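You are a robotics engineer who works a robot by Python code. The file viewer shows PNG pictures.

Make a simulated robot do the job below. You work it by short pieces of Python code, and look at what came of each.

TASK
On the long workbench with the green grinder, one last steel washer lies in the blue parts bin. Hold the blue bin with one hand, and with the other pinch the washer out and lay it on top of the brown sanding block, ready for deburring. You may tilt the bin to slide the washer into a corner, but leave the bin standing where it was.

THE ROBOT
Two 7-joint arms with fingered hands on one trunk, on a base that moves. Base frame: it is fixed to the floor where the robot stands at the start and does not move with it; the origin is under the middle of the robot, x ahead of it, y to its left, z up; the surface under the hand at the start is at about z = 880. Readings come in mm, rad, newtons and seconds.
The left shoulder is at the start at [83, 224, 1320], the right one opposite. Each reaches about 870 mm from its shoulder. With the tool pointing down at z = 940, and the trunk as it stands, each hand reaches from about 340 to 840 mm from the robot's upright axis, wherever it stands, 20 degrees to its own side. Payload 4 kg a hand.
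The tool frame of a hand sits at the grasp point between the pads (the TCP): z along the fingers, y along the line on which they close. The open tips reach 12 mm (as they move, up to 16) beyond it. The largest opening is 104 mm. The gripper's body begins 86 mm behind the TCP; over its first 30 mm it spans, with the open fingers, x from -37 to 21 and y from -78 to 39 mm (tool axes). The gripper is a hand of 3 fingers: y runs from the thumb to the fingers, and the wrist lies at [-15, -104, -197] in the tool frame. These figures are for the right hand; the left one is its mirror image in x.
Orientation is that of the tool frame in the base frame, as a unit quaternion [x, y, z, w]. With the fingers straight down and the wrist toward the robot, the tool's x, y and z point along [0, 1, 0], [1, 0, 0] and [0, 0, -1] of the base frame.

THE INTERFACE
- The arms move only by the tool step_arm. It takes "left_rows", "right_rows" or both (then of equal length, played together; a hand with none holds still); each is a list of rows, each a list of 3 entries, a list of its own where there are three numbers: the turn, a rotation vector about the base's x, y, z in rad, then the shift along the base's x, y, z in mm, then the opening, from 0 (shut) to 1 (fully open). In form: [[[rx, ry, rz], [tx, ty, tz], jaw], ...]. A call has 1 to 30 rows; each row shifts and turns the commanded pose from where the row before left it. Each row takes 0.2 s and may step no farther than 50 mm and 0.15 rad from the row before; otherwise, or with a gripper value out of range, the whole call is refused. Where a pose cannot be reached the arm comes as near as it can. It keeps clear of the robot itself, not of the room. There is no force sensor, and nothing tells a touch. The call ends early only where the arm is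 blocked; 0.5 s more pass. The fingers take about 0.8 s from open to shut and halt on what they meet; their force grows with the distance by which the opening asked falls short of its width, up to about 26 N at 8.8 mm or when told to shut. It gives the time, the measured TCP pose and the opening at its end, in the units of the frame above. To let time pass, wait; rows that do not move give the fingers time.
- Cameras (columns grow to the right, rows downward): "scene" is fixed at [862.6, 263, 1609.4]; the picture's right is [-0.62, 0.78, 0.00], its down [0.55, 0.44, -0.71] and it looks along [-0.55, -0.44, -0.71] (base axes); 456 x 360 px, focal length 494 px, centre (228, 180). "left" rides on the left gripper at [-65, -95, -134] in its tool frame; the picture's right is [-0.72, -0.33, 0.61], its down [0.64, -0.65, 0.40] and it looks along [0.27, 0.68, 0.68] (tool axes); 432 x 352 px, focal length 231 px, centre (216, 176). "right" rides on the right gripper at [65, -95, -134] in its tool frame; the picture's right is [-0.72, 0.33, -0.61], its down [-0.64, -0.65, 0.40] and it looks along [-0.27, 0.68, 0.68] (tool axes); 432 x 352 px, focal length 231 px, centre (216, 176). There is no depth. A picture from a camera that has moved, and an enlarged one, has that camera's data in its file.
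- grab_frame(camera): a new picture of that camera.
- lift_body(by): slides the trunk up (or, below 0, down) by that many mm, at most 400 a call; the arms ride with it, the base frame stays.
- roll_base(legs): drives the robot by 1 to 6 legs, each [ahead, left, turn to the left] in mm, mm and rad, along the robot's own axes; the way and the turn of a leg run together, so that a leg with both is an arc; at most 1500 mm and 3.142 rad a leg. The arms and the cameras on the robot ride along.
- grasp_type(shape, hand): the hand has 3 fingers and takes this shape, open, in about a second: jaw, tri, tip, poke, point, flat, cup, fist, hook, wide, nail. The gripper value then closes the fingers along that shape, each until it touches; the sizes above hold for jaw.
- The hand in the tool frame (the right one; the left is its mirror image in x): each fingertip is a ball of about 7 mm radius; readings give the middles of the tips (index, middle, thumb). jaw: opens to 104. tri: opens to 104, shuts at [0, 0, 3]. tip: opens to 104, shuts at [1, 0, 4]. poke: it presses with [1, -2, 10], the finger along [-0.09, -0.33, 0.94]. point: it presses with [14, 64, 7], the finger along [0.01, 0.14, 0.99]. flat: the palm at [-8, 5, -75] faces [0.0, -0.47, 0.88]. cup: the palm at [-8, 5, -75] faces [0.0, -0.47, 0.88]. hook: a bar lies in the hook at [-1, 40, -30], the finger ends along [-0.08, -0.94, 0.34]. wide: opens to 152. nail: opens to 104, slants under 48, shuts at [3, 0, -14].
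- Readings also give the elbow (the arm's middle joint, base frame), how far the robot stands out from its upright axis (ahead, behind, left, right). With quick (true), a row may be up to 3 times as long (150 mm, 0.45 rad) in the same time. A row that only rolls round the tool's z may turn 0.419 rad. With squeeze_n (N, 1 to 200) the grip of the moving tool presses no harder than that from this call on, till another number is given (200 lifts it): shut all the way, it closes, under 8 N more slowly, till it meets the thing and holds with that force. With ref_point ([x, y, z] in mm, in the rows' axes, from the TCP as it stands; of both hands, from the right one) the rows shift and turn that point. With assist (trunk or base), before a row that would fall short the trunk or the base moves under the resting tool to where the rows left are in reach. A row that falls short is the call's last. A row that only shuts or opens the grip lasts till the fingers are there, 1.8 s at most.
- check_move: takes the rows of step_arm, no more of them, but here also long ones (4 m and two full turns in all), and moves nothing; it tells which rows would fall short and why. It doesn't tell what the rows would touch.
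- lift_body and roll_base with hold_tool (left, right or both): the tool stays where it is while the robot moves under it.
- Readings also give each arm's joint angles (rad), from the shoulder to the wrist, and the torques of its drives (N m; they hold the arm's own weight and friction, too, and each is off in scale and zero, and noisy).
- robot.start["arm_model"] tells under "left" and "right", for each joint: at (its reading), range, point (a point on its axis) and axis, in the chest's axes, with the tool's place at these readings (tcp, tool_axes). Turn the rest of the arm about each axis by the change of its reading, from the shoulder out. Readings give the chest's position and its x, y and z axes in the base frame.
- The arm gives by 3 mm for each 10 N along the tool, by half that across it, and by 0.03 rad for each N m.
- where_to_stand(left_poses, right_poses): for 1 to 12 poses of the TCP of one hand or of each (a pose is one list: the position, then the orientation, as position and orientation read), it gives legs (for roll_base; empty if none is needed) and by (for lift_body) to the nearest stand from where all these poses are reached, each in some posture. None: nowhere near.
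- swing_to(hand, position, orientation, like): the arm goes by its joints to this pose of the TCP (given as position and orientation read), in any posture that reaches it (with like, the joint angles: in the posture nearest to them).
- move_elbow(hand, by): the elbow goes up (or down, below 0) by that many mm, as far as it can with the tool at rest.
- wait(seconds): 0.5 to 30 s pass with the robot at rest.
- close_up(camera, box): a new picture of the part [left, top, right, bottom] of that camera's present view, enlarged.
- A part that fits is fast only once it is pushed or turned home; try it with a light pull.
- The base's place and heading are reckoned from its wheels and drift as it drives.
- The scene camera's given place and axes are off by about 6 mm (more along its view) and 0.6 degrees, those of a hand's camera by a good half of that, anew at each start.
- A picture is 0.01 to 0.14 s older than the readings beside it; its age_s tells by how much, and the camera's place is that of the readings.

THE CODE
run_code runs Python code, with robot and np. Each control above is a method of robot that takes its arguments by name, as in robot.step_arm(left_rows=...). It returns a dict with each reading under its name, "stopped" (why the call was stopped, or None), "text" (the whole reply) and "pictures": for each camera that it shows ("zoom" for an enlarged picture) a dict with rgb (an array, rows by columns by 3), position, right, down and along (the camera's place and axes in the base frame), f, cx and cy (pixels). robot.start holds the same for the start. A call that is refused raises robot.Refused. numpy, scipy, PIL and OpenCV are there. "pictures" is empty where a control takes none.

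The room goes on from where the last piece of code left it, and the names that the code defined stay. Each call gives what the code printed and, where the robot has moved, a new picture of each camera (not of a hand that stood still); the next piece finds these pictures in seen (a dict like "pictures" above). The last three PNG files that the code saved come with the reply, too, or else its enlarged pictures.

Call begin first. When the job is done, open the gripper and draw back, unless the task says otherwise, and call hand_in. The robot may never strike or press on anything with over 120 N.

Request:
begin()

```text
The code runs in /workdir/runs/start0.
clock: 0.0
left_position: [589.8, 49.3, 1086.5]
left_orientation: [0.707, 0.707, 0.001, -0.002]
left_opening: 103.4
left_shape: jaw
left_fingertips: [[-5.9, 57.8, 3.4], [10.9, 59.1, 3.8], [-0.6, -59.2, 2.8]]
left_joint angles: [0.67, 0.161, -0.368, 1.862, 0.096, -1.826, 0.579]
left_joint torques: [13.69, 0.77, 2.36, 3.93, -0.26, 0.44, 0.14]
left_elbow: [299.5, 238.8, 1084.3]
right_position: [432.6, -436.1, 1130.5]
right_orientation: [0.707, 0.707, 0.001, -0.001]
right_opening: 103.5
right_shape: jaw
right_fingertips: [[6.2, 58.1, 2.7], [-10.9, 58.8, 3.6], [0.5, -58.1, 2.3]]
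right_joint angles: [-0.119, 2.56, -0.536, 2.206, 0.728, 0.04, 1.616]
right_joint torques: [5.59, 9.83, 3.18, -3.21, 0.01, -0.01, 0.01]
right_elbow: [115.6, -415.5, 1568.8]
trunk travel left (down, up): [-731.0, 209.0]
robot x, y, heading: [-2.0, 1.3, 0.001]
stands out: [666.0, 307.0, 304.0, 507.0]
chest position: [1.7, -1.7, 1314.4]
chest axes: [[1.0, 0.0, -0.0021], [0.0, 1.0, 0.0014], [0.0021, -0.0014, 1.0]]
at 0 s; pictures: scene, right, left
```

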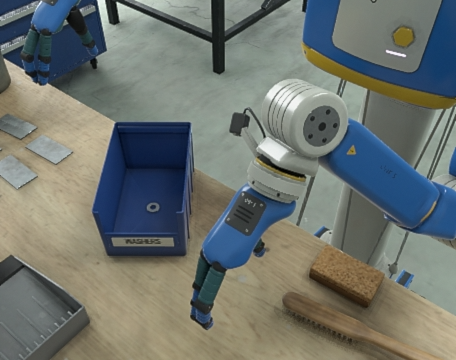

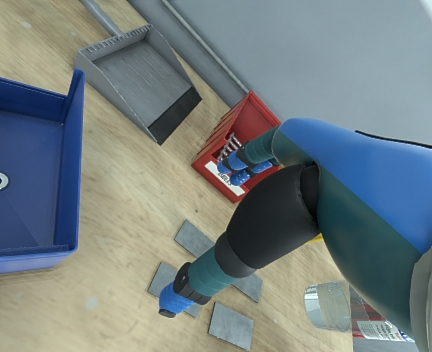

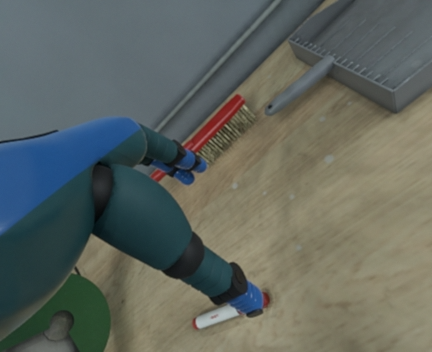

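```python
import json
from PIL import Image
print(robot.start.keys())
print(robot.start['arm_model'])
for k,v in robot.start['pictures'].items():
    print(k,{a:b for a,b in v.items() if a!='rgb'})
r=robot.close_up(camera='scene',box=[80,110,210,270]); z1=r['pictures']['zoom']; print({a:b for a,b in z1.items() if a!='rgb'}, z1['rgb'].shape)
Image.fromarray(z1['rgb']).save('a.png')
r=robot.close_up(camera='scene',box=[270,220,410,350]); z2=r['pictures']['zoom']; print({a:b for a,b in z2.items() if a!='rgb'}, z2['rgb'].shape)
Image.fromarray(z2['rgb']).save('b.png')
Image.fromarray(robot.start['pictures']['scene']['rgb']).resize((1368,1080),Image.LANCZOS).save('c.png')
```

```text
dict_keys(['stopped', 'text', 'clock', 'left_position', 'left_orientation', 'left_opening', 'left_shape', 'left_fingertips', 'left_joint angles', 'left_joint torques', 'left_elbow', 'right_position', 'right_orientation', 'right_opening', 'right_shape', 'right_fingertips', 'right_joint angles', 'right_joint torques', 'right_elbow', 'trunk travel left (down, up)', 'robot x, y, heading', 'stands out', 'chest position', 'chest axes', 'pictures', 'arm_model'])
{'left': {'at': [0.66968, 0.16127, -0.36896, 1.86139, 0.09599, -1.82614, 0.5798], 'range': [[-1.15192, 2.96706], [-0.40143, 2.56563], [-2.56563, 2.56563], [0.03491, 2.51327], [-2.86234, 2.86234], [-2.00713, 2.00713], [-3.00197, 3.00197]], 'point': [[67.2, 156.8, 0.8], [80.1, 225.5, 5.0], [139.2, 234.8, -70.0], [298.3, 240.6, -230.5], [372.5, 184.7, -178.0], [479.9, 69.7, -27.7], [513.1, 69.6, -71.6]], 'axis': [[0.0006, -0.9558, -0.2942], [0.7827, -0.1826, 0.595], [-0.6165, -0.0962, 0.7815], [-0.362, -0.8467, -0.3898], [-0.4932, 0.5288, -0.6907], [-0.4362, -0.8373, -0.3296], [-0.6037, 0.0007, 0.7972]], 'slides': [False, False, False, False, False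, False, False], 'tcp': [584.8, 54.4, -224.7], 'tool_axes': [[-0.0007, 1.0, -0.0014], [1.0, 0.0007, 0.0024], [0.0024, -0.0014, -1.0]]}, 'right': {'at': [-0.11921, 2.5604, -0.53669, 2.20592, 0.72833, 0.04084, 1.61705], 'range': [[-1.15192, 2.96706], [-0.40143, 2.56563], [-2.56563, 2.56563], [0.03491, 2.51327], [-2.86234, 2.86234], [-2.00713, 2.00713], [-3.00197, 3.00197]], 'point': [[67.2, -153.2, 1.2], [64.8, -223.1, 1.5], [71.9, -275.8, 81.4], [112.6, -412.6, 256.6], [190.8, -438.3, 188.7], [322.7, -447.5, 15.9], [356.0, -447.6, -27.9]], 'axis': [[-0.0006, -0.9549, 0.2969], [-0.9932, 0.0353, 0.1114], [0.0738, -0.5492, 0.8324], [0.5856, 0.6995, 0.4096], [0.606, -0.0422, -0.7943], [0.7954, 0.0472, 0.6043], [0.605, -0.0015, -0.7962]], 'slides': [False, False, False, False, False, False, False], 'tcp': [427.9, -432.7, -181.0], 'tool_axes': [[0.0001, 1.0, -0.0018], [1.0, 0.0, 0.004], [0.004, -0.0018, -1.0]]}}
scene {'position': array([ 862.6,  263. , 1609.4]), 'right': array([-0.6214,  0.7835,  0.    ]), 'down': array([ 0.5532,  0.4388, -0.7081]), 'along': array([-0.5547, -0.44  , -0.7061]), 'f': 494.5, 'cx': 228.0, 'cy': 180.0, 'age_s': 0.027}
right {'position': array([ 337.6, -370.4, 1264. ]), 'right': array([ 0.3275, -0.7198,  0.6121]), 'down': array([-0.6529, -0.6406, -0.4039]), 'along': array([ 0.6828, -0.2673, -0.6799]), 'f': 231.4, 'cx': 216.0, 'cy': 176.0, 'age_s': 0.031}
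left {'position': array([ 495. ,  -13.4, 1220.4]), 'right': array([-0.3266, -0.7182, -0.6143]), 'down': array([-0.6525,  0.6415, -0.4032]), 'along': array([ 0.6837,  0.2692, -0.6783]), 'f': 231.4, 'cx': 216.0, 'cy': 176.0, 'age_s': 0.042}
{'position': array([ 862.6,  263. , 1609.4]), 'right': array([-0.6214,  0.7835,  0.    ]), 'down': array([ 0.5532,  0.4388, -0.7081]), 'along': array([-0.5547, -0.44  , -0.7061]), 'f': 1112.7, 'cx': 414.8, 'cy': 157.5, 'age_s': 0.027} (360, 456, 3)
{'position': array([ 862.6,  263. , 1609.4]), 'right': array([-0.6214,  0.7835,  0.    ]), 'down': array([ 0.5532,  0.4388, -0.7081]), 'along': array([-0.5547, -0.44  , -0.7061]), 'f': 1369.5, 'cx': -82.2, 'cy': -110.8, 'age_s': 0.027} (360, 456, 3)
at 0 s; pictures: a.png, b.png, c.png
```

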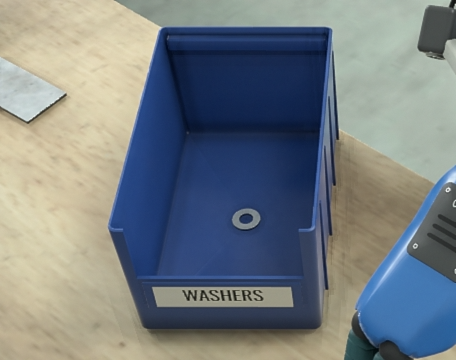

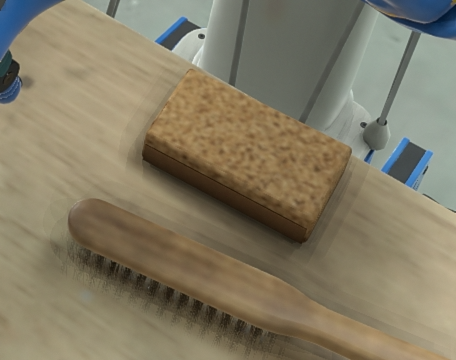

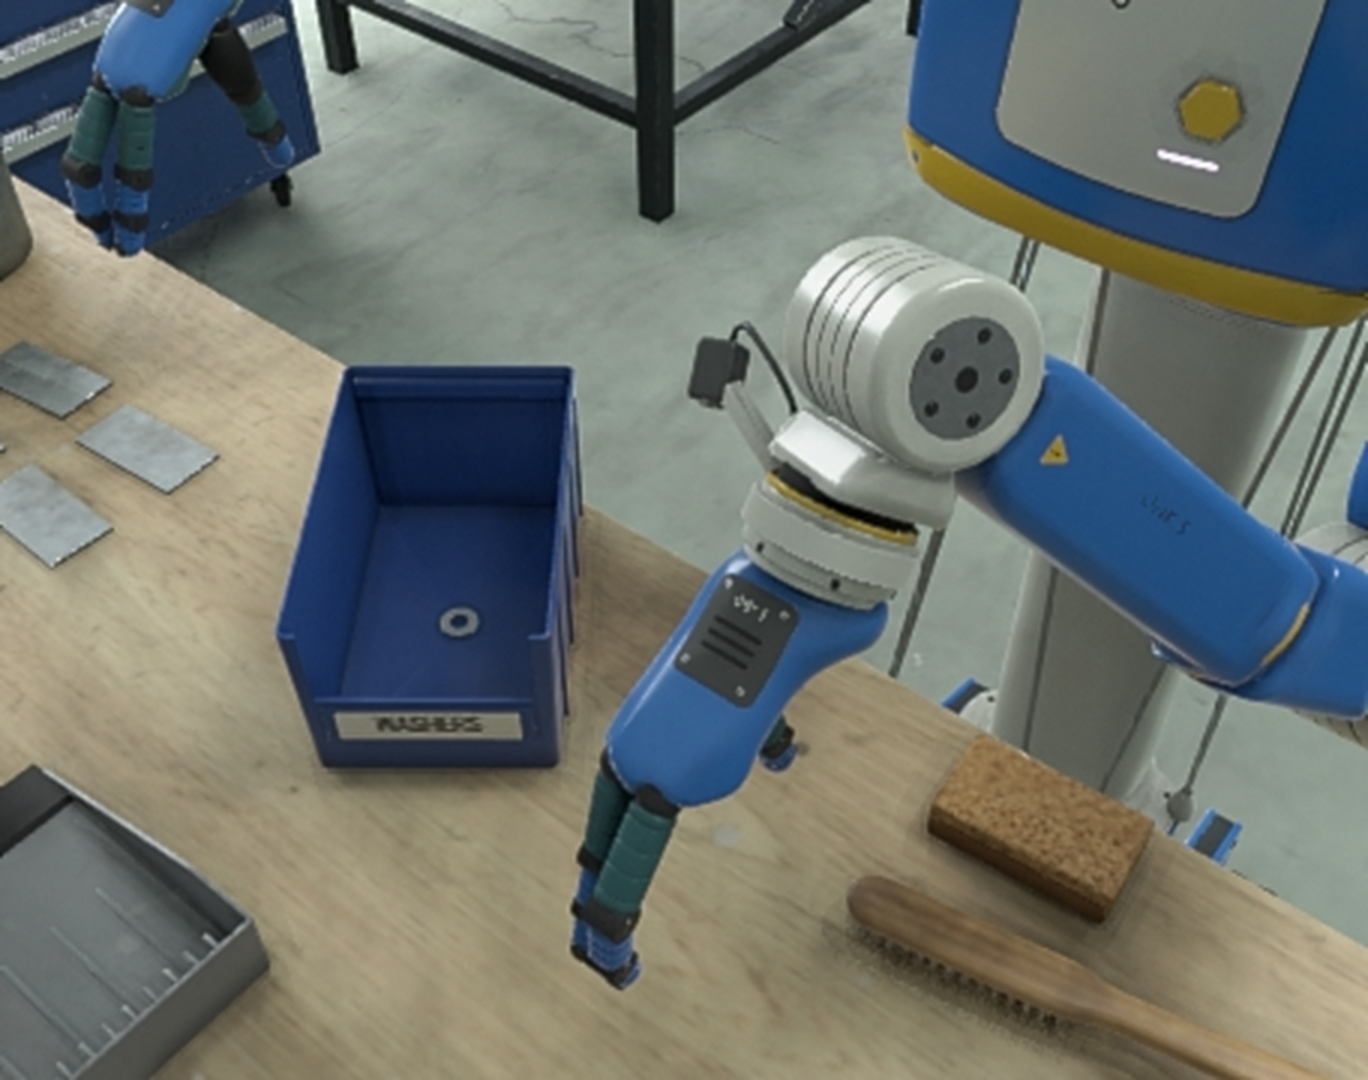

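```python
from scipy.spatial.transform import Rotation as R
np.set_printoptions(precision=1,suppress=True)
def ray(p,u,v):
    d=np.array(p['along'])+np.array(p['right'])*(u-p['cx'])/p['f']+np.array(p['down'])*(v-p['cy'])/p['f']
    return np.array(p['position'],float),d/np.linalg.norm(d)
def onz(p,u,v,z):
    o,d=ray(p,u,v); return o+d*(z-o[2])/d[2]
def proj(p,X):
    q=np.array(X,float)-p['position']; w=q@p['along']
    return np.array([p['cx']+p['f']*(q@p['right'])/w,p['cy']+p['f']*(q@p['down'])/w])
def tri(*obs):
    A=np.zeros((3,3));b=np.zeros(3)
    rs=[ray(*o) for o in obs]
    for o,d in rs:
        M=np.eye(3)-np.outer(d,d);A+=M;b+=M@o
    X=np.linalg.solve(A,b)
    return X,[float(np.linalg.norm(np.cross(X-o,d))) for o,d in rs]
S=robot.start['pictures']['scene'];Rr=robot.start['pictures']['right']
print('washer',onz(z1,246,218,884))
print('washer tri',tri((z1,246,218),(Rr,0,181)))
print('front bottom',onz(z1,144,329,880),onz(z1,321,329,880))
print('inner back floor',onz(z1,187,131,883),onz(z1,318,131,883))
for z in (980,1000,1010,1020):
    print(z,[onz(z1,u,v,z) for u,v in [(162,28),(332,28),(109,230),(315,230)]])
print('block',[onz(z2,u,v,905) for u,v in [(192,69),(351,149),(308,229),(145,141)]],onz(z2,143,158,880),onz(z2,303,242,880))
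print('edge',onz(S,10,65,880),onz(S,115,122,880),onz(S,200,170,880),onz(S,440,310,880))
Image.fromarray(Rr['rgb']).resize((1296,1056),Image.LANCZOS).save('c.png')
```

```text
washer [ 443.3 -258.2  884. ]
washer tri (array([ 445.9, -254.4,  889. ]), [0.3938748527443271, 0.3938748527444278])
front bottom [ 577.9 -240.8  880. ] [ 489.5 -129.3  880. ]
inner back floor [ 398.2 -380.8  883. ] [ 321.1 -283.6  883. ]
980 [array([ 380.3, -412.2,  980. ]), array([ 284.5, -291.4,  980. ]), array([ 571.5, -261.4,  980. ]), array([ 475.3, -140. ,  980. ])]
1000 [array([ 395.6, -390.7, 1000. ]), array([ 302.9, -273.8, 1000. ]), array([ 580.8, -244.7, 1000. ]), array([ 487.6, -127.2, 1000. ])]
1010 [array([ 403.3, -380. , 1010. ]), array([ 312.1, -265. , 1010. ]), array([ 585.4, -236.4, 1010. ]), array([ 493.7, -120.8, 1010. ])]
1020 [array([ 411. , -369.3, 1020. ]), array([ 321.3, -256.2, 1020. ]), array([ 590. , -228.1, 1020. ]), array([ 499.9, -114.4, 1020. ])]
block [array([328. ,  64.2, 905. ]), array([320.9, 171.7, 905. ]), array([387.7, 176.8, 905. ]), array([394.2,  69.8, 905. ])] [389.4  68.8 880. ] [380.7 175.5 880. ]
edge [ 311.1 -932.6  880. ] [ 303.5 -522.   880. ] [ 303.  -257.1  880. ] [310.3 272.2 880. ]
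at 0 s; pictures: c.png
```

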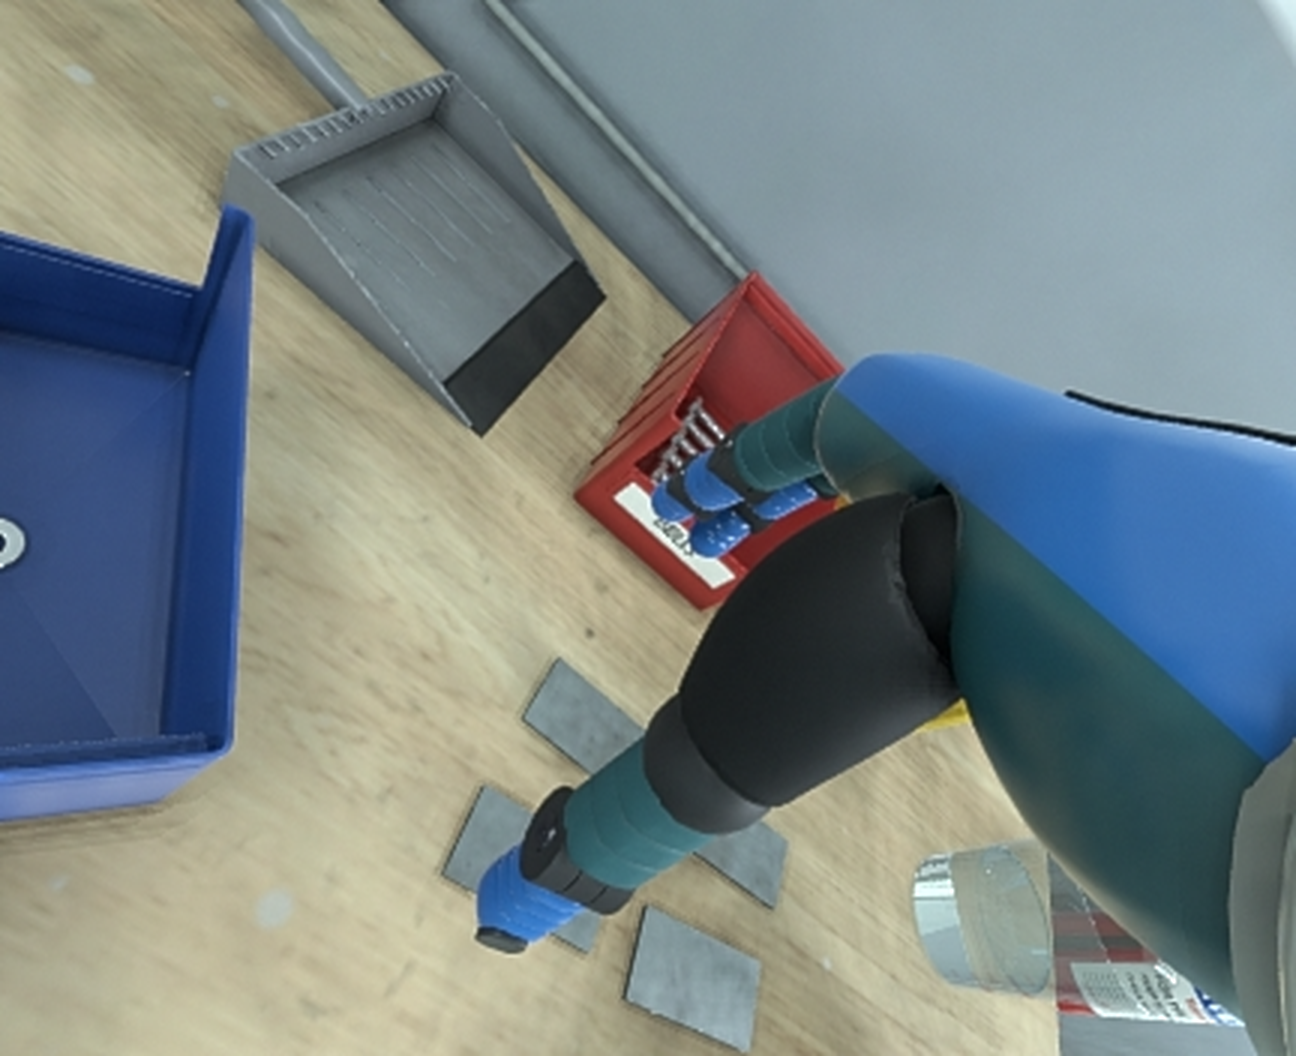

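```python
# right picture px (3x)
def r3(u,v): return (Rr,(u+0.5)/3-0.5+0.5,(v+0.5)/3-0.5+0.5)
print('front top far corner',tri((z1,109,230),r3(243,210)))
print('back top far corner',tri((z1,162,28),r3(230,752)))
print('front lip',tri((z1,137,277),r3(197,290)))
print('floor corner front',onz(*r3(187,373),883))
print('bottom back',onz(*r3(158,803),880))
r=robot.close_up(camera='right',box=[0,55,150,290]); z3=r['pictures']['zoom']; print({a:b for a,b in z3.items() if a!='rgb'}, z3['rgb'].shape)
Image.fromarray(z3['rgb']).resize((864,704),Image.LANCZOS).save('a.png')
r=robot.close_up(camera='scene',box=[135,193,171,222]); z4=r['pictures']['zoom']; print({a:b for a,b in z4.items() if a!='rgb'}, z4['rgb'].shape)
Image.fromarray(z4['rgb']).save('b.png')
```

```text
front top far corner (array([ 581.2, -237.1, 1005.1]), [3.6198672619723418, 3.61986726197214])
back top far corner (array([ 399.4, -381.2, 1006.8]), [2.5275591262865307, 2.527559126286574])
front lip (array([ 573.3, -231.5,  948.6]), [3.1611715730349816, 3.1611715730350736])
floor corner front [ 571.3 -235.5  883. ]
bottom back [ 395.8 -374.6  880. ]
{'position': array([ 337.6, -370.4, 1264. ]), 'right': array([ 0.3, -0.7,  0.6]), 'down': array([-0.7, -0.6, -0.4]), 'along': array([ 0.7, -0.3, -0.7]), 'f': 346.5, 'cx': 323.5, 'cy': 181.2, 'age_s': 0.031} (352, 432, 3)
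{'position': array([ 862.6,  263. , 1609.4]), 'right': array([-0.6,  0.8,  0. ]), 'down': array([ 0.6,  0.4, -0.7]), 'along': array([-0.6, -0.4, -0.7]), 'f': 6139.2, 'cx': 1159.0, 'cy': -161.4, 'age_s': 0.027} (360, 456, 3)
at 0 s; pictures: a.png, b.png
```

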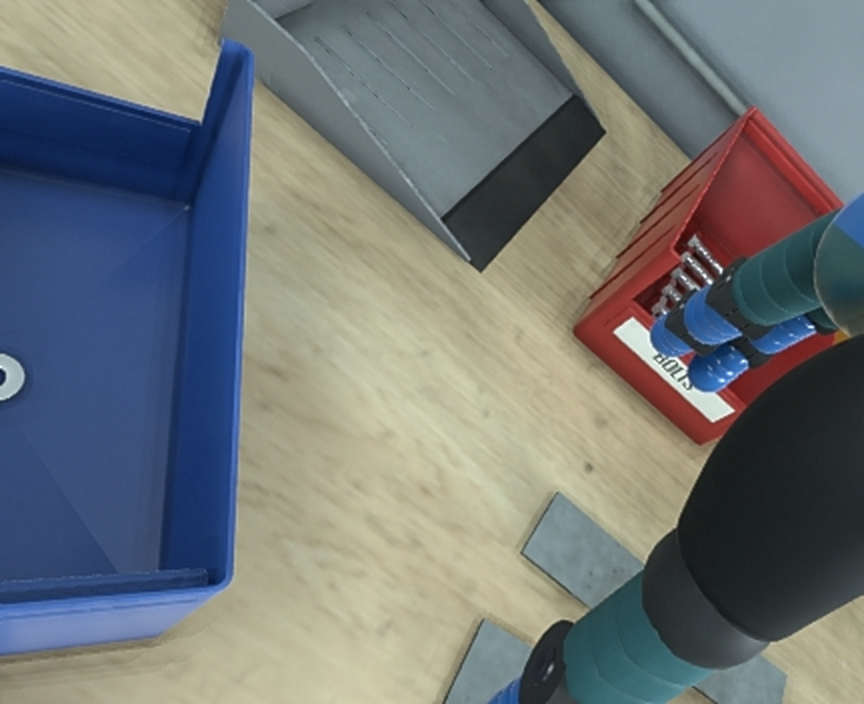

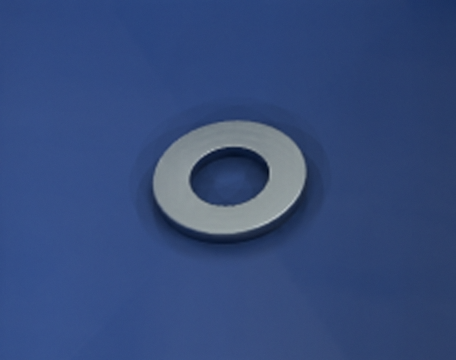

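```python
r=robot.grasp_type(shape='nail',hand='left'); print(r['left_opening'],r['left_fingertips'])
for j in (0.6,0.46,0.33,0.23,0.1,0.0,0.33):
    r=robot.step_arm(left_rows=[[[0,0,0],[0,0,0],j]])
    print(j,r['left_opening'],r['left_fingertips'],r['clock'])
print(r['text'])
r=robot.close_up(camera='scene',box=[160,70,360,340]); z=r['pictures']['zoom']
Image.fromarray(z['rgb']).resize((912,720),Image.LANCZOS).save('a.png')
```

```text
103.2 [[-1.5, 58.1, 3.3], [8.4, -3.8, -41.8], [-0.6, -59.2, 2.8]]
0.6 62.4 [[-0.2, 38.5, -3.2], [9.0, -3.9, -46.7], [-1.6, -39.0, -3.7]] 2.9
0.46 48.4 [[-0.8, 30.5, -14.4], [9.0, -3.9, -46.7], [-0.2, -32.3, -14.1]] 4.5
0.33 35.7 [[-2.0, 24.5, -14.1], [9.0, -3.9, -46.7], [-1.6, -25.7, -14.7]] 5.6
0.23 22.5 [[-1.9, 18.3, -13.4], [9.0, -3.9, -46.7], [-2.4, -18.3, -15.0]] 7.0
0.1 10.5 [[-3.2, 11.9, -12.9], [9.0, -3.9, -46.7], [-3.3, -13.0, -14.9]] 8.2
0.0 0.2 [[-4.7, 1.8, -14.9], [8.6, -4.2, -50.5], [-3.8, -6.5, -16.7]] 9.4
0.33 34.1 [[-1.4, 25.2, -15.0], [9.1, -3.9, -47.6], [-2.2, -25.0, -15.8]] 10.4
clock: 10.4
left_position: [587.4, 51.5, 1088.2]
left_orientation: [0.707, 0.707, 0.0, -0.002]
left_opening: 34.1
left_shape: nail
left_fingertips: [[-1.4, 25.2, -15.0], [9.1, -3.9, -47.6], [-2.2, -25.0, -15.8]]
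left_joint angles: [0.668, 0.162, -0.368, 1.869, 0.098, -1.833, 0.579]
left_joint torques: [14.01, 1.17, 2.21, 4.05, -0.25, 0.45, 0.11]
left_elbow: [300.7, 241.5, 1085.1]
right_position: [432.7, -435.7, 1130.7]
right_orientation: [0.707, 0.707, 0.0, -0.001]
right_opening: 103.5
right_shape: jaw
right_fingertips: [[6.2, 58.1, 2.7], [-10.9, 58.8, 3.6], [0.5, -58.1, 2.3]]
right_joint angles: [-0.122, 2.564, -0.534, 2.206, 0.73, 0.044, 1.618]
right_joint torques: [5.48, 9.64, 3.16, -3.24, 0.0, 0.07, 0.05]
right_elbow: [117.4, -417.9, 1569.0]
left joints allow a turn about the tool's z of: [3.665, -0.698]
trunk travel left (down, up): [-731.0, 209.0]
robot x, y, heading: [-2.0, 1.3, 0.001]
stands out: [653.0, 307.0, 304.0, 506.0]
chest position: [1.7, -1.7, 1314.4]
chest axes: [[1.0, 0.0, -0.0021], [0.0, 1.0, 0.0014], [0.0021, -0.0014, 1.0]]
at 10 s; pictures: scene, left, a.png
```

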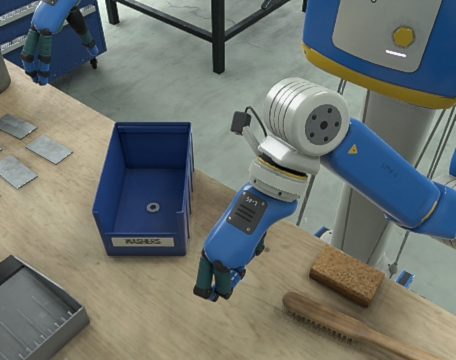

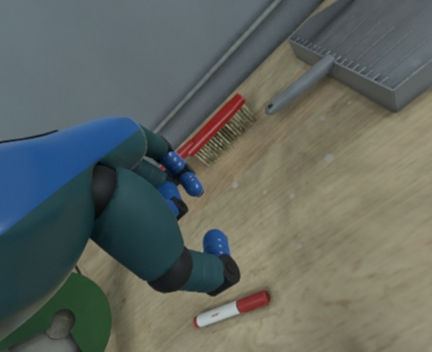

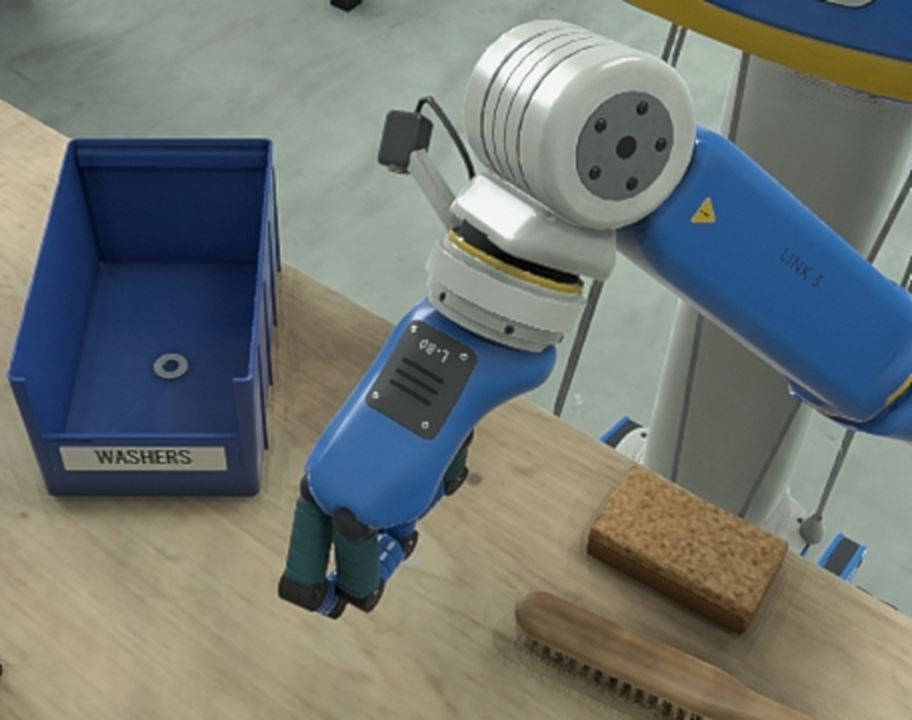

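```python
def Rdown(th):
    t=np.radians(th)
    y=np.array([np.cos(t),np.sin(t),0]);z=np.array([0,0,-1.]);x=np.cross(y,z)
    return R.from_matrix(np.column_stack([x,y,z]))
def pose(p,Rm): return [float(a) for a in p]+[float(a) for a in Rm.as_quat()]
print(Rdown(0).as_quat())
L=[pose([445,-256,875],Rdown(-155)),pose([445,-256,1060],Rdown(-155))]
Rp=[pose([354,-325,985],Rdown(37.7)),pose([354,-325,1060],Rdown(37.7))]
for a in (dict(left_poses=L,right_poses=Rp),dict(left_poses=L),dict(right_poses=Rp),dict(left_poses=L+[pose([357,120,900],Rdown(-90))],right_poses=Rp)):
    try:
        print(robot.where_to_stand(**a)['text'])
    except Exception as e: print(e)
AM=robot.start['arm_model']
def fk(hand,q,chest=np.array([1.7,-1.7,1314.4]),Rc=np.eye(3)):
    m=AM[hand];Rt=np.eye(3);t=np.zeros(3);pts=[];axs=[]
    for i in range(7):
        p=np.array(m['point'][i]);a=np.array(m['axis'][i]);a=a/np.linalg.norm(a)
        pts.append(Rt@p+t);axs.append(Rt@a)
        Ri=R.from_rotvec(a*(q[i]-m['at'][i])).as_matrix()
        t=t+Rt@(p-Ri@p);Rt=Rt@Ri
    tcp=Rt@np.array(m['tcp'])+t;Rm=Rt@np.array(m['tool_axes']).T
    return Rc@tcp+chest,Rc@Rm,np.array([Rc@p+chest for p in pts])
print(fk('left',r['left_joint angles'])[0],fk('right',r['right_joint angles'])[0])
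from scipy.optimize import least_squares
def iks(hand,p,Rm,chest,Rc=np.eye(3),n=40,seed=0):
    rg=np.array(AM[hand]['range']);rng=np.random.default_rng(seed);out=[]
    for k in range(n):
        q0=rng.uniform(rg[:,0]+.05,rg[:,1]-.05)
        def f(q):
            a,b,_=fk(hand,q,chest,Rc)
            return np.r_[(a-p),200*(R.from_matrix(b)*Rm.inv()).as_rotvec()]
        s=least_squares(f,q0,bounds=(rg[:,0],rg[:,1]),max_nfev=60)
        if s.cost<0.5:
            out.append((float(np.min(np.minimum(s.x-rg[:,0],rg[:,1]-s.x))),s.x,fk(hand,s.x,chest,Rc)[2][3]))
    return sorted(out,key=lambda a:-a[0])
import time;t0=time.time()
for m,q,e in iks('left',np.array([445,-256,875]),Rdown(-155),np.array([0,-200,1314]),n=16): print('L',round(m,2),np.round(q,2).tolist(),e)
for m,q,e in iks('right',np.array([354,-325,985]),Rdown(37.7),np.array([0,-200,1314]),n=16): print('R',round(m,2),np.round(q,2).tolist(),e)
print(time.time()-t0)
```

```text
[0.7 0.7 0.  0. ]
legs: [[0.0, -150.0, 0.0], [0.0, 0.0, -0.262]]
by: -100.0
legs: [[75.0, -150.0, 0.0]]
by: -100.0
legs: []
by: 0.0
legs: [[0.0, -150.0, 0.0], [0.0, 0.0, -0.262]]
by: -100.0
Traceback (most recent call last):
  File "code5", line 24, in <module>
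    print(fk('left',r['left_joint angles'])[0],fk('right',r['right_joint angles'])[0])
                    ~^^^^^^^^^^^^^^^^^^^^^
KeyError: 'left_joint angles'
at 10 s; pictures: scene
```

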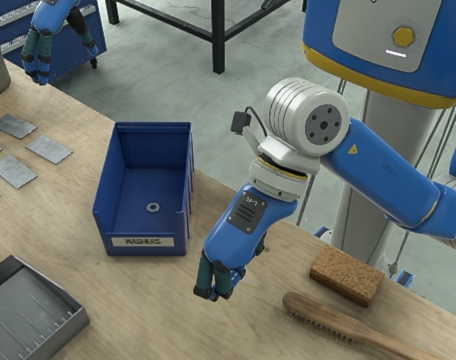

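```python
st=robot.wait(seconds=0.5)
print(fk('left',st['left_joint angles'])[0],fk('right',st['right_joint angles'])[0])
from scipy.optimize import least_squares
def iks(hand,p,Rm,chest,Rc=np.eye(3),n=40,seed=0):
    rg=np.array(AM[hand]['range']);rng=np.random.default_rng(seed);out=[]
    for k in range(n):
        q0=rng.uniform(rg[:,0]+.05,rg[:,1]-.05)
        def f(q):
            a,b,_=fk(hand,q,chest,Rc)
            return np.r_[(a-p),200*(R.from_matrix(b)*Rm.inv()).as_rotvec()]
        s=least_squares(f,q0,bounds=(rg[:,0],rg[:,1]),max_nfev=40)
        if s.cost<0.5:
            out.append((float(np.min(np.minimum(s.x-rg[:,0],rg[:,1]-s.x))),s.x,fk(hand,s.x,chest,Rc)[2][3]))
    return sorted(out,key=lambda a:-a[0])
import time;t0=time.time()
for m,q,e in iks('left',np.array([445,-256,875]),Rdown(-155),np.array([0,-220,1314]),n=16): print('L',round(m,2),np.round(q,2).tolist(),e)
for m,q,e in iks('right',np.array([354,-325,985]),Rdown(37.7),np.array([0,-220,1314]),n=16): print('R',round(m,2),np.round(q,2).tolist(),e)
print(time.time()-t0)
```

```text
[ 584.5   53.2 1090.6] [ 429.6 -433.5 1133.7]
L 0.69 [1.38, 0.3, -1.88, 1.12, -0.73, 1.11, 1.14] [ 400.2   -6.4 1256.8]
L 0.62 [1.07, 0.31, -1.35, 1.13, -1.31, 1.39, 1.32] [ 369.8   22.3 1176.5]
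L 0.53 [0.99, 0.28, -1.21, 1.12, -1.45, 1.48, 1.34] [ 357.5   21.4 1154.9]
L 0.37 [0.86, 0.21, -0.97, 1.12, 1.45, -1.64, -1.8] [ 333.7   10.9 1120.7]
R 0.01 [-0.08, 0.51, -0.42, 2.51, 0.45, -1.51, 0.1] [  69.5 -588.1 1028.7]
R 0.0 [1.94, 0.78, -2.57, 2.51, -0.12, -0.86, 2.31] [ 366.7 -539.6 1459.1]
R 0.0 [0.06, 0.76, -0.55, 2.51, -2.64, 1.38, -2.79] [ 110.8 -651.3 1074.3]
R 0.0 [1.93, 0.79, -2.57, 2.51, -0.13, -0.85, 2.31] [ 366.4 -540.7 1459.1]
R 0.0 [0.06, 0.77, -0.56, 2.51, -2.63, 1.37, -2.77] [ 113.3 -654.5 1077.5]
5.731090068817139
at 11 s; pictures: scene
```

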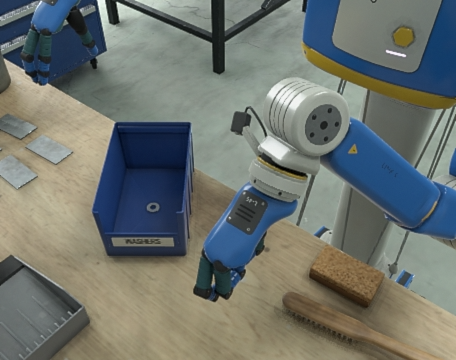

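```python
def show(s,h=None):
    for k in ([h] if h else ['left','right']):
        print(k,s[k+'_position'],s[k+'_orientation'],'open',s[k+'_opening'],'tips',s[k+'_fingertips'],'\n  q',s[k+'_joint angles'],'tq',s[k+'_joint torques'],'elb',s[k+'_elbow'])
    print('stopped',s['stopped'],'base',s['robot x, y, heading'],'chest',s['chest position'],'t',s['clock'])
st=robot.roll_base(legs=[[0,-180,0]]); show(st)
```

```text
left [586.5, -140.0, 1089.0] [0.709, 0.705, 0.004, -0.004] open 34.2 tips [[-1.4, 25.2, -15.0], [9.8, -2.6, -46.8], [-2.4, -26.8, -14.6]] 
  q [0.667, 0.166, -0.365, 1.869, 0.099, -1.833, 0.576] tq [13.04, 1.93, 3.06, 4.37, -0.24, 0.51, 0.1] elb [297.9, 57.1, 1084.2]
right [430.2, -627.0, 1125.9] [0.708, 0.706, 0.002, -0.005] open 103.5 tips [[6.2, 58.1, 2.7], [-10.9, 58.8, 3.6], [0.5, -58.1, 2.3]] 
  q [-0.119, 2.564, -0.534, 2.21, 0.731, 0.038, 1.62] tq [6.08, 10.35, 3.98, -3.05, 0.09, 0.03, 0.08] elb [115.4, -596.9, 1573.8]
stopped None base [-2.4, -186.8, -0.001] chest [1.8, -196.6, 1315.4] t 13.1
at 13 s; pictures: scene, right, left
```

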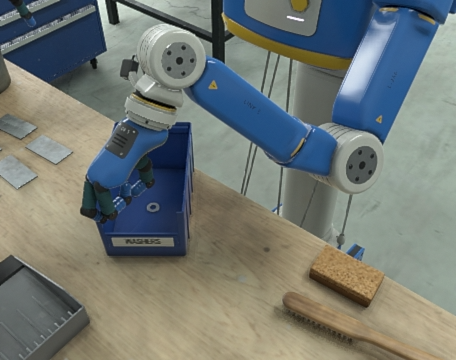

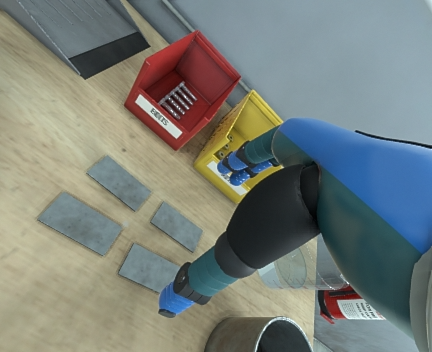

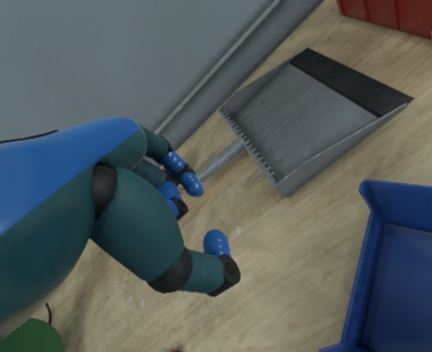

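```python
def cur(s,h): return np.array(s[h+'_position'],float),R.from_quat(s[h+'_orientation'])
def mkrows(dp,rv,jaw,step=30,rstep=0.12):
    dp=np.array(dp,float);rv=np.array(rv,float)
    n=int(max(1,np.ceil(np.linalg.norm(dp)/step),np.ceil(np.linalg.norm(rv)/rstep)))
    return [[(rv/n).tolist(),(dp/n).tolist(),float(jaw)] for _ in range(n)]
def rows_to(s,h,p,Rm,jaw,**k):
    p0,R0=cur(s,h)
    return mkrows(np.array(p)-p0,(Rm*R0.inv()).as_rotvec() if Rm is not None else [0,0,0],jaw,**k)
rowsL=rows_to(st,'left',[500,-190,1090],Rdown(-155),0.33)
print(len(rowsL),rowsL[0])
print(robot.check_move(left_rows=rowsL)['text'])
ch=np.array([1.8,-190,1315])
for m,q,e in iks('right',np.array([425,-362,985]),Rdown(127.7),ch,n=10): print('R',round(m,2),np.round(q,2).tolist(),e)
```

```text
23 [[-0.00014731064444006744, 0.0006644753765557502, -0.11737236748400878], [-3.760869565217391, -2.1739130434782608, 0.043478260869565216], 0.33]
every row is in reach
left fingertips at the last pose, as now bent (base frame): [[477.0, -192.0, 1103.0], [506.0, -191.0, 1136.0], [522.0, -171.0, 1104.0]]
R 0.02 [1.9, 0.86, -2.55, 1.81, -0.03, 0.75, 0.8] [ 360.6 -534.4 1454. ]
at 13 s; pictures: scene
```

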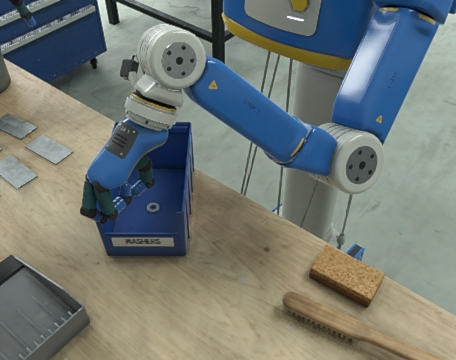

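```python
st=robot.step_arm(left_rows=rowsL); show(st)
```

```text
left [498.4, -184.0, 1089.0] [0.844, -0.536, -0.005, -0.006] open 34.2 tips [[-1.4, 25.2, -15.0], [9.8, -2.6, -46.8], [-2.4, -26.8, -14.6]] 
  q [1.206, 0.456, -0.92, 1.304, 1.859, -1.824, -1.587] tq [16.54, 4.19, 6.29, 1.46, 0.49, -0.04, 0.17] elb [393.7, 92.6, 1240.1]
right [430.3, -620.8, 1129.8] [0.708, 0.706, 0.0, -0.001] open 103.5 tips [[6.2, 58.1, 2.7], [-10.9, 58.8, 3.6], [0.5, -58.1, 2.3]] 
  q [-0.117, 2.569, -0.543, 2.204, 0.73, 0.051, 1.618] tq [5.84, 9.54, 3.58, -3.1, 0.04, -0.05, 0.05] elb [107.7, -596.6, 1569.1]
stopped None base [-2.5, -186.6, -0.001] chest [2.4, -184.8, 1312.1] t 18.1
at 18 s; pictures: scene, right, left
```

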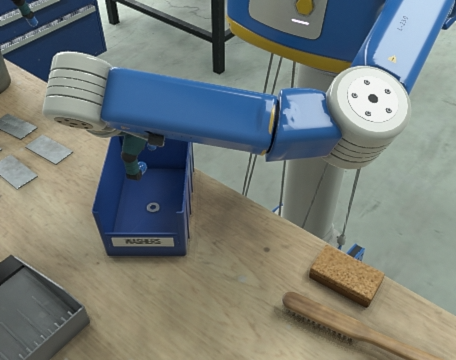

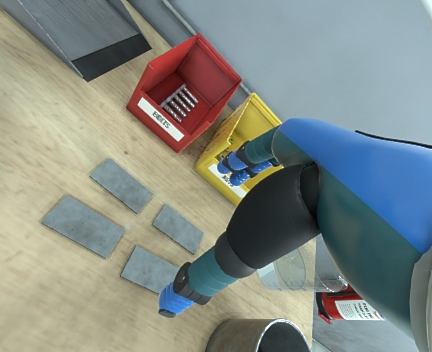

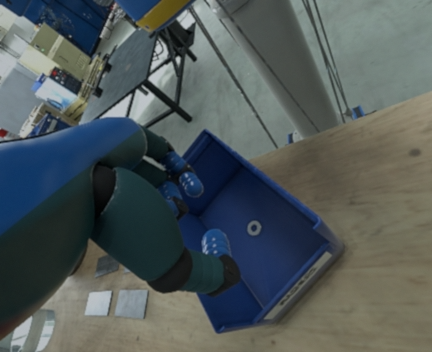

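```python
def zoom(cam,box,name=None,k=2):
    z=robot.close_up(camera=cam,box=[int(b) for b in box])['pictures']['zoom']
    if name:
        h,w=z['rgb'].shape[:2]
        Image.fromarray(z['rgb']).resize((w*k,h*k),Image.LANCZOS).save(name)
    z2=dict(z);z2['f']=z['f']*k;z2['cx']=z['cx']*k;z2['cy']=z['cy']*k
    return z2
La=zoom('left',[120,120,390,340],'a.png')
Lb=zoom('left',[170,160,278,248],'b.png')
for n,X in dict(A=[399,-381,1006],B=[309,-268,1006],C=[583,-239,1006],D=[491,-123,1006],W=[445,-256,886]).items(): print(n,proj(La,X),proj(Lb,X))
p0,R0=cur(st,'left')
for t in st['left_fingertips']: print(proj(Lb,p0+R0.apply(t)))
```

```text
A [112.6 255.5] [-118.5  318.6]
B [288.1  36.7] [ 320.3 -228.2]
C [340.2 712.9] [ 450.4 1462.1]
D [686.1 334.7] [1315.2  516.7]
W [445.1 359.2] [712.8 577.9]
[249.3 222.8]
[-22.5 407.7]
[447.2 672.7]
at 18 s; pictures: a.png, b.png
```

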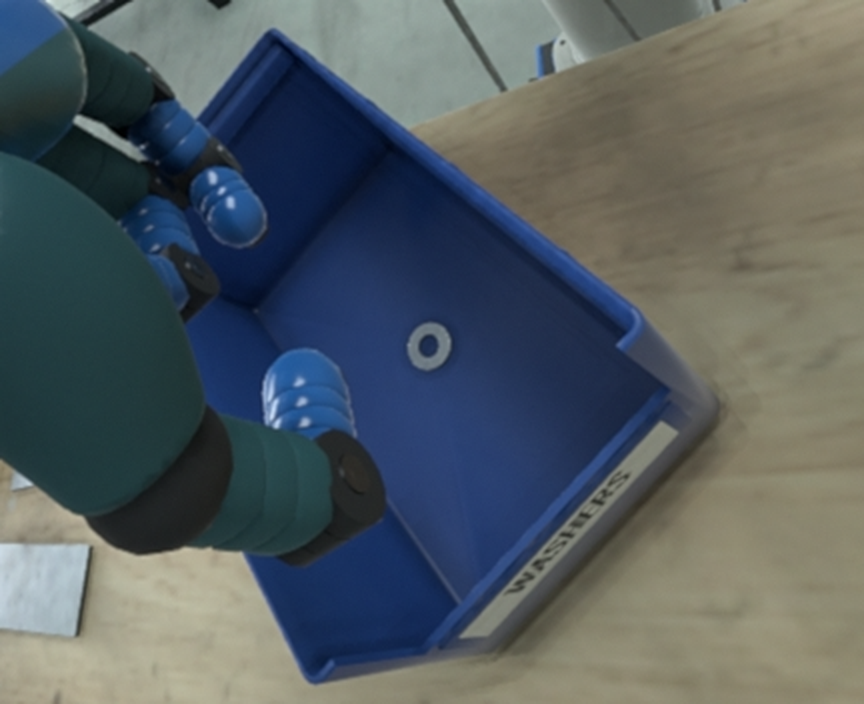

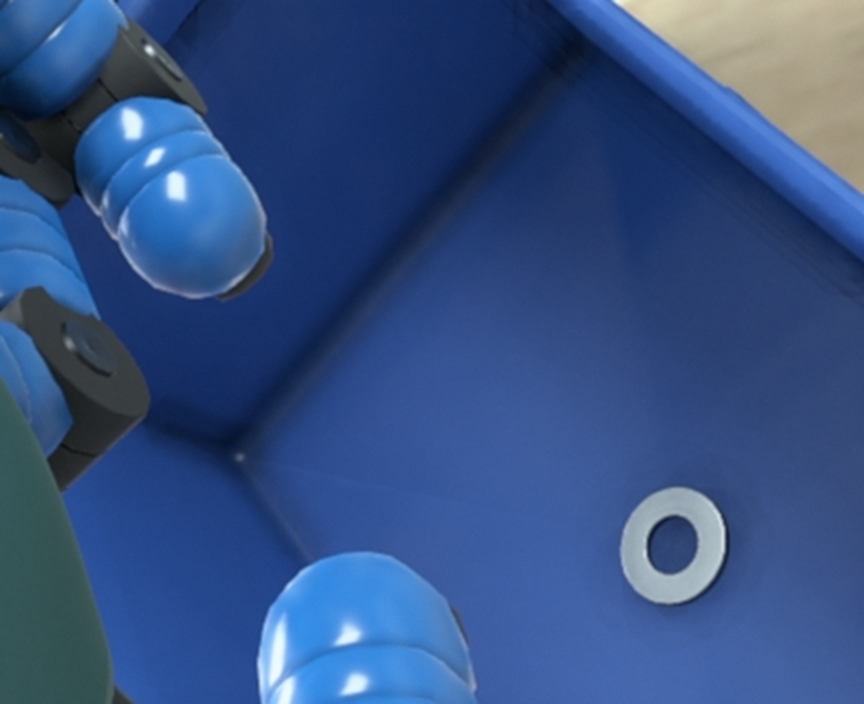

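```python
ch=np.array([2,-186,1314])
for th,P in ((37.7,[354,-325,985]),(127.7,[425,-362,985])):
  for roll in (-35,-20,20,35):
    Rm=Rdown(th)*R.from_euler('y',roll,degrees=True)
    w=np.array(P)+Rm.apply([-15,-104,-197])
    sol=iks('right',np.array(P,float),Rm,ch,n=8)
    print(th,roll,'wrist',w,'cam',np.array(P)+Rm.apply([65,-95,-134]))
    for m,q,e in sol[:3]: print('    ',round(m,2),np.round(q,2).tolist(),e)
```

```text
37.7 -35 wrist [ 210.1 -308.9 1155. ] cam [ 199.3 -280.2 1057.5]
37.7 -20 wrist [ 239.1 -346.4 1175.2] cam [ 213.5 -298.5 1088.7]
37.7 20 wrist [ 321.5 -453.1 1165. ] cam [ 269.5 -371.  1133.2]
     0.14 [0.02, 1.11, -0.45, 2.37, -2.03, 0.93, -2.83] [ 102.8 -689.1 1161.2]
     0.12 [1.34, 1.45, -2.02, 2.39, 0.43, -0.27, 1.36] [ 236.9 -687.2 1369. ]
     0.1 [-0.16, 0.14, 0.06, 2.36, -2.33, 1.75, 2.9] [  46.6 -457.5  998.5]
37.7 35 wrist [ 348.3 -487.7 1137.8] cam [ 293.3 -401.8 1132. ]
     0.28 [1.49, 1.39, -2.26, 2.23, 0.72, 0.13, 1.22] [ 256.2 -673.8 1383.8]
     0.25 [1.44, 1.41, -2.2, 2.23, -2.62, -0.11, -1.74] [ 250.7 -678.1 1378.2]
     0.02 [0.95, 1.49, -1.61, 2.24, -1.13, 0.21, 2.98] [ 204.2 -705.4 1326.1]
127.7 -35 wrist [ 408.9 -505.9 1155. ] cam [ 380.2 -516.7 1057.5]
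     0.46 [0.36, 1.28, -0.72, 2.05, -1.18, 0.88, 1.11] [ 166.  -704.  1226.7]
     0.44 [0.05, 0.64, -0.07, 2.04, -1.66, 1.56, 1.22] [ 116.4 -597.9 1059.5]
     0.05 [1.77, 1.23, -2.52, 2.05, 0.37, 0.47, -0.18] [ 295.3 -631.7 1428.4]
127.7 -20 wrist [ 446.4 -476.9 1175.2] cam [ 398.5 -502.5 1088.7]
     0.53 [0.53, 1.2, -0.79, 1.99, -1.27, 1.11, 1.41] [ 207.5 -686.8 1221.6]
     0.24 [1.72, 1.21, -2.33, 1.99, -0.26, 0.54, 0.65] [ 303.1 -627.6 1420.6]
127.7 20 wrist [ 553.1 -394.5 1165. ] cam [ 471.  -446.5 1133.2]
     0.59 [1.19, 0.97, -1.49, 1.58, -0.96, 1.42, 1.7] [ 339.9 -601.1 1287.8]
     0.17 [1.78, 0.75, -2.4, 1.57, -0.24, 1.09, 1.21] [ 383.7 -506.4 1414.2]
     0.01 [1.86, -0.35, 2.55, 1.56, 1.29, 1.69, 0.25] [ 349.9 -213.8 1336. ]
127.7 35 wrist [ 587.7 -367.7 1137.8] cam [ 501.8 -422.7 1132. ]
     0.2 [1.01, 0.76, -1.19, 1.35, -1.13, 1.8, 1.9] [ 345.9 -563.2 1217.8]
     0.04 [1.73, -0.36, 2.45, 1.34, 1.19, 1.83, 0.51] [ 353.7 -222.6 1302.5]
     0.0 [1.69, -0.4, 2.37, 1.34, -1.89, -1.87, -2.65] [ 348.4 -217.7 1290.5]
at 18 s; pictures: none, as the robot has not moved
```

```python
ang=np.radians(37.7);U=np.array([np.cos(ang),np.sin(ang),0]);V=np.array([-np.sin(ang),np.cos(ang),0]);Z=np.array([0,0,1.])
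RR=Rdown(37.7)*R.from_euler('y',25,degrees=True)
pre=np.array([354,-325,1075])-25*V
rowsR=rows_to(st,'right',pre,RR,0.5)
c=robot.check_move(right_rows=rowsR);print(c['text'])
if 'every row is in reach' in c['text']:
    st=robot.step_arm(right_rows=rowsR);show(st)
```

```text
every row is in reach
right fingertips at the last pose, as now bent (base frame): [[409.0, -303.0, 1076.0], [419.0, -314.0, 1068.0], [320.0, -379.0, 1074.0]]
left [498.2, -183.7, 1089.0] [0.845, -0.534, -0.005, -0.005] open 34.2 tips [[-1.4, 25.2, -15.0], [9.8, -2.6, -46.8], [-2.4, -26.8, -14.6]] 
  q [1.204, 0.454, -0.918, 1.306, 1.857, -1.822, -1.583] tq [17.2, 3.48, 6.27, 1.28, 0.65, -0.08, 0.11] elb [393.7, 92.6, 1240.1]
right [369.6, -343.1, 1074.2] [0.431, 0.876, 0.098, -0.195] open 52.0 tips [[5.8, 33.2, 3.9], [-10.4, 32.9, 2.9], [-0.3, -34.0, 2.5]] 
  q [-0.81, 2.438, 0.344, 2.328, 0.705, 0.175, 1.497] tq [7.95, 3.14, 4.93, -1.19, -0.02, 0.47, 0.04] elb [201.9, -626.8, 1495.6]
stopped None base [-2.4, -186.6, -0.001] chest [2.0, -183.0, 1313.2] t 20.6
at 21 s; pictures: scene, right
```

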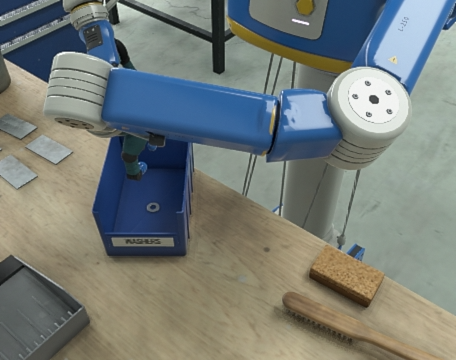

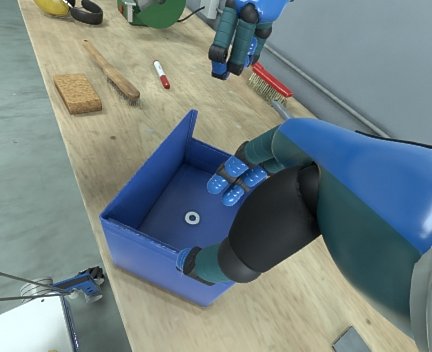

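```python
Ra=zoom('right',[70,100,340,320],'a.png')
Rb=zoom('right',[30,50,138,138],'b.png')
La=zoom('left',[120,120,390,340],'c.png')
for n,X in dict(A=[399,-381,1006],B=[309,-268,1006],C=[583,-239,1006],D=[491,-123,1006],W=[445,-256,886]).items(): print(n,proj(Ra,X),proj(La,X))
p0,R0=cur(st,'right')
for t in st['right_fingertips']: print(proj(Ra,p0+R0.apply(t)))
```

```text
A [543.7 568.8] [111.7 254. ]
B [102.2 372.8] [286.6  35.5]
C [657.8 134.3] [337.3 709.6]
D [392.7  22.2] [681.7 333.7]
W [398.4 378.6] [443.5 357.4]
[467.2 278.4]
[512.7 315.7]
[385.4 523.3]
at 21 s; pictures: a.png, b.png, c.png
```

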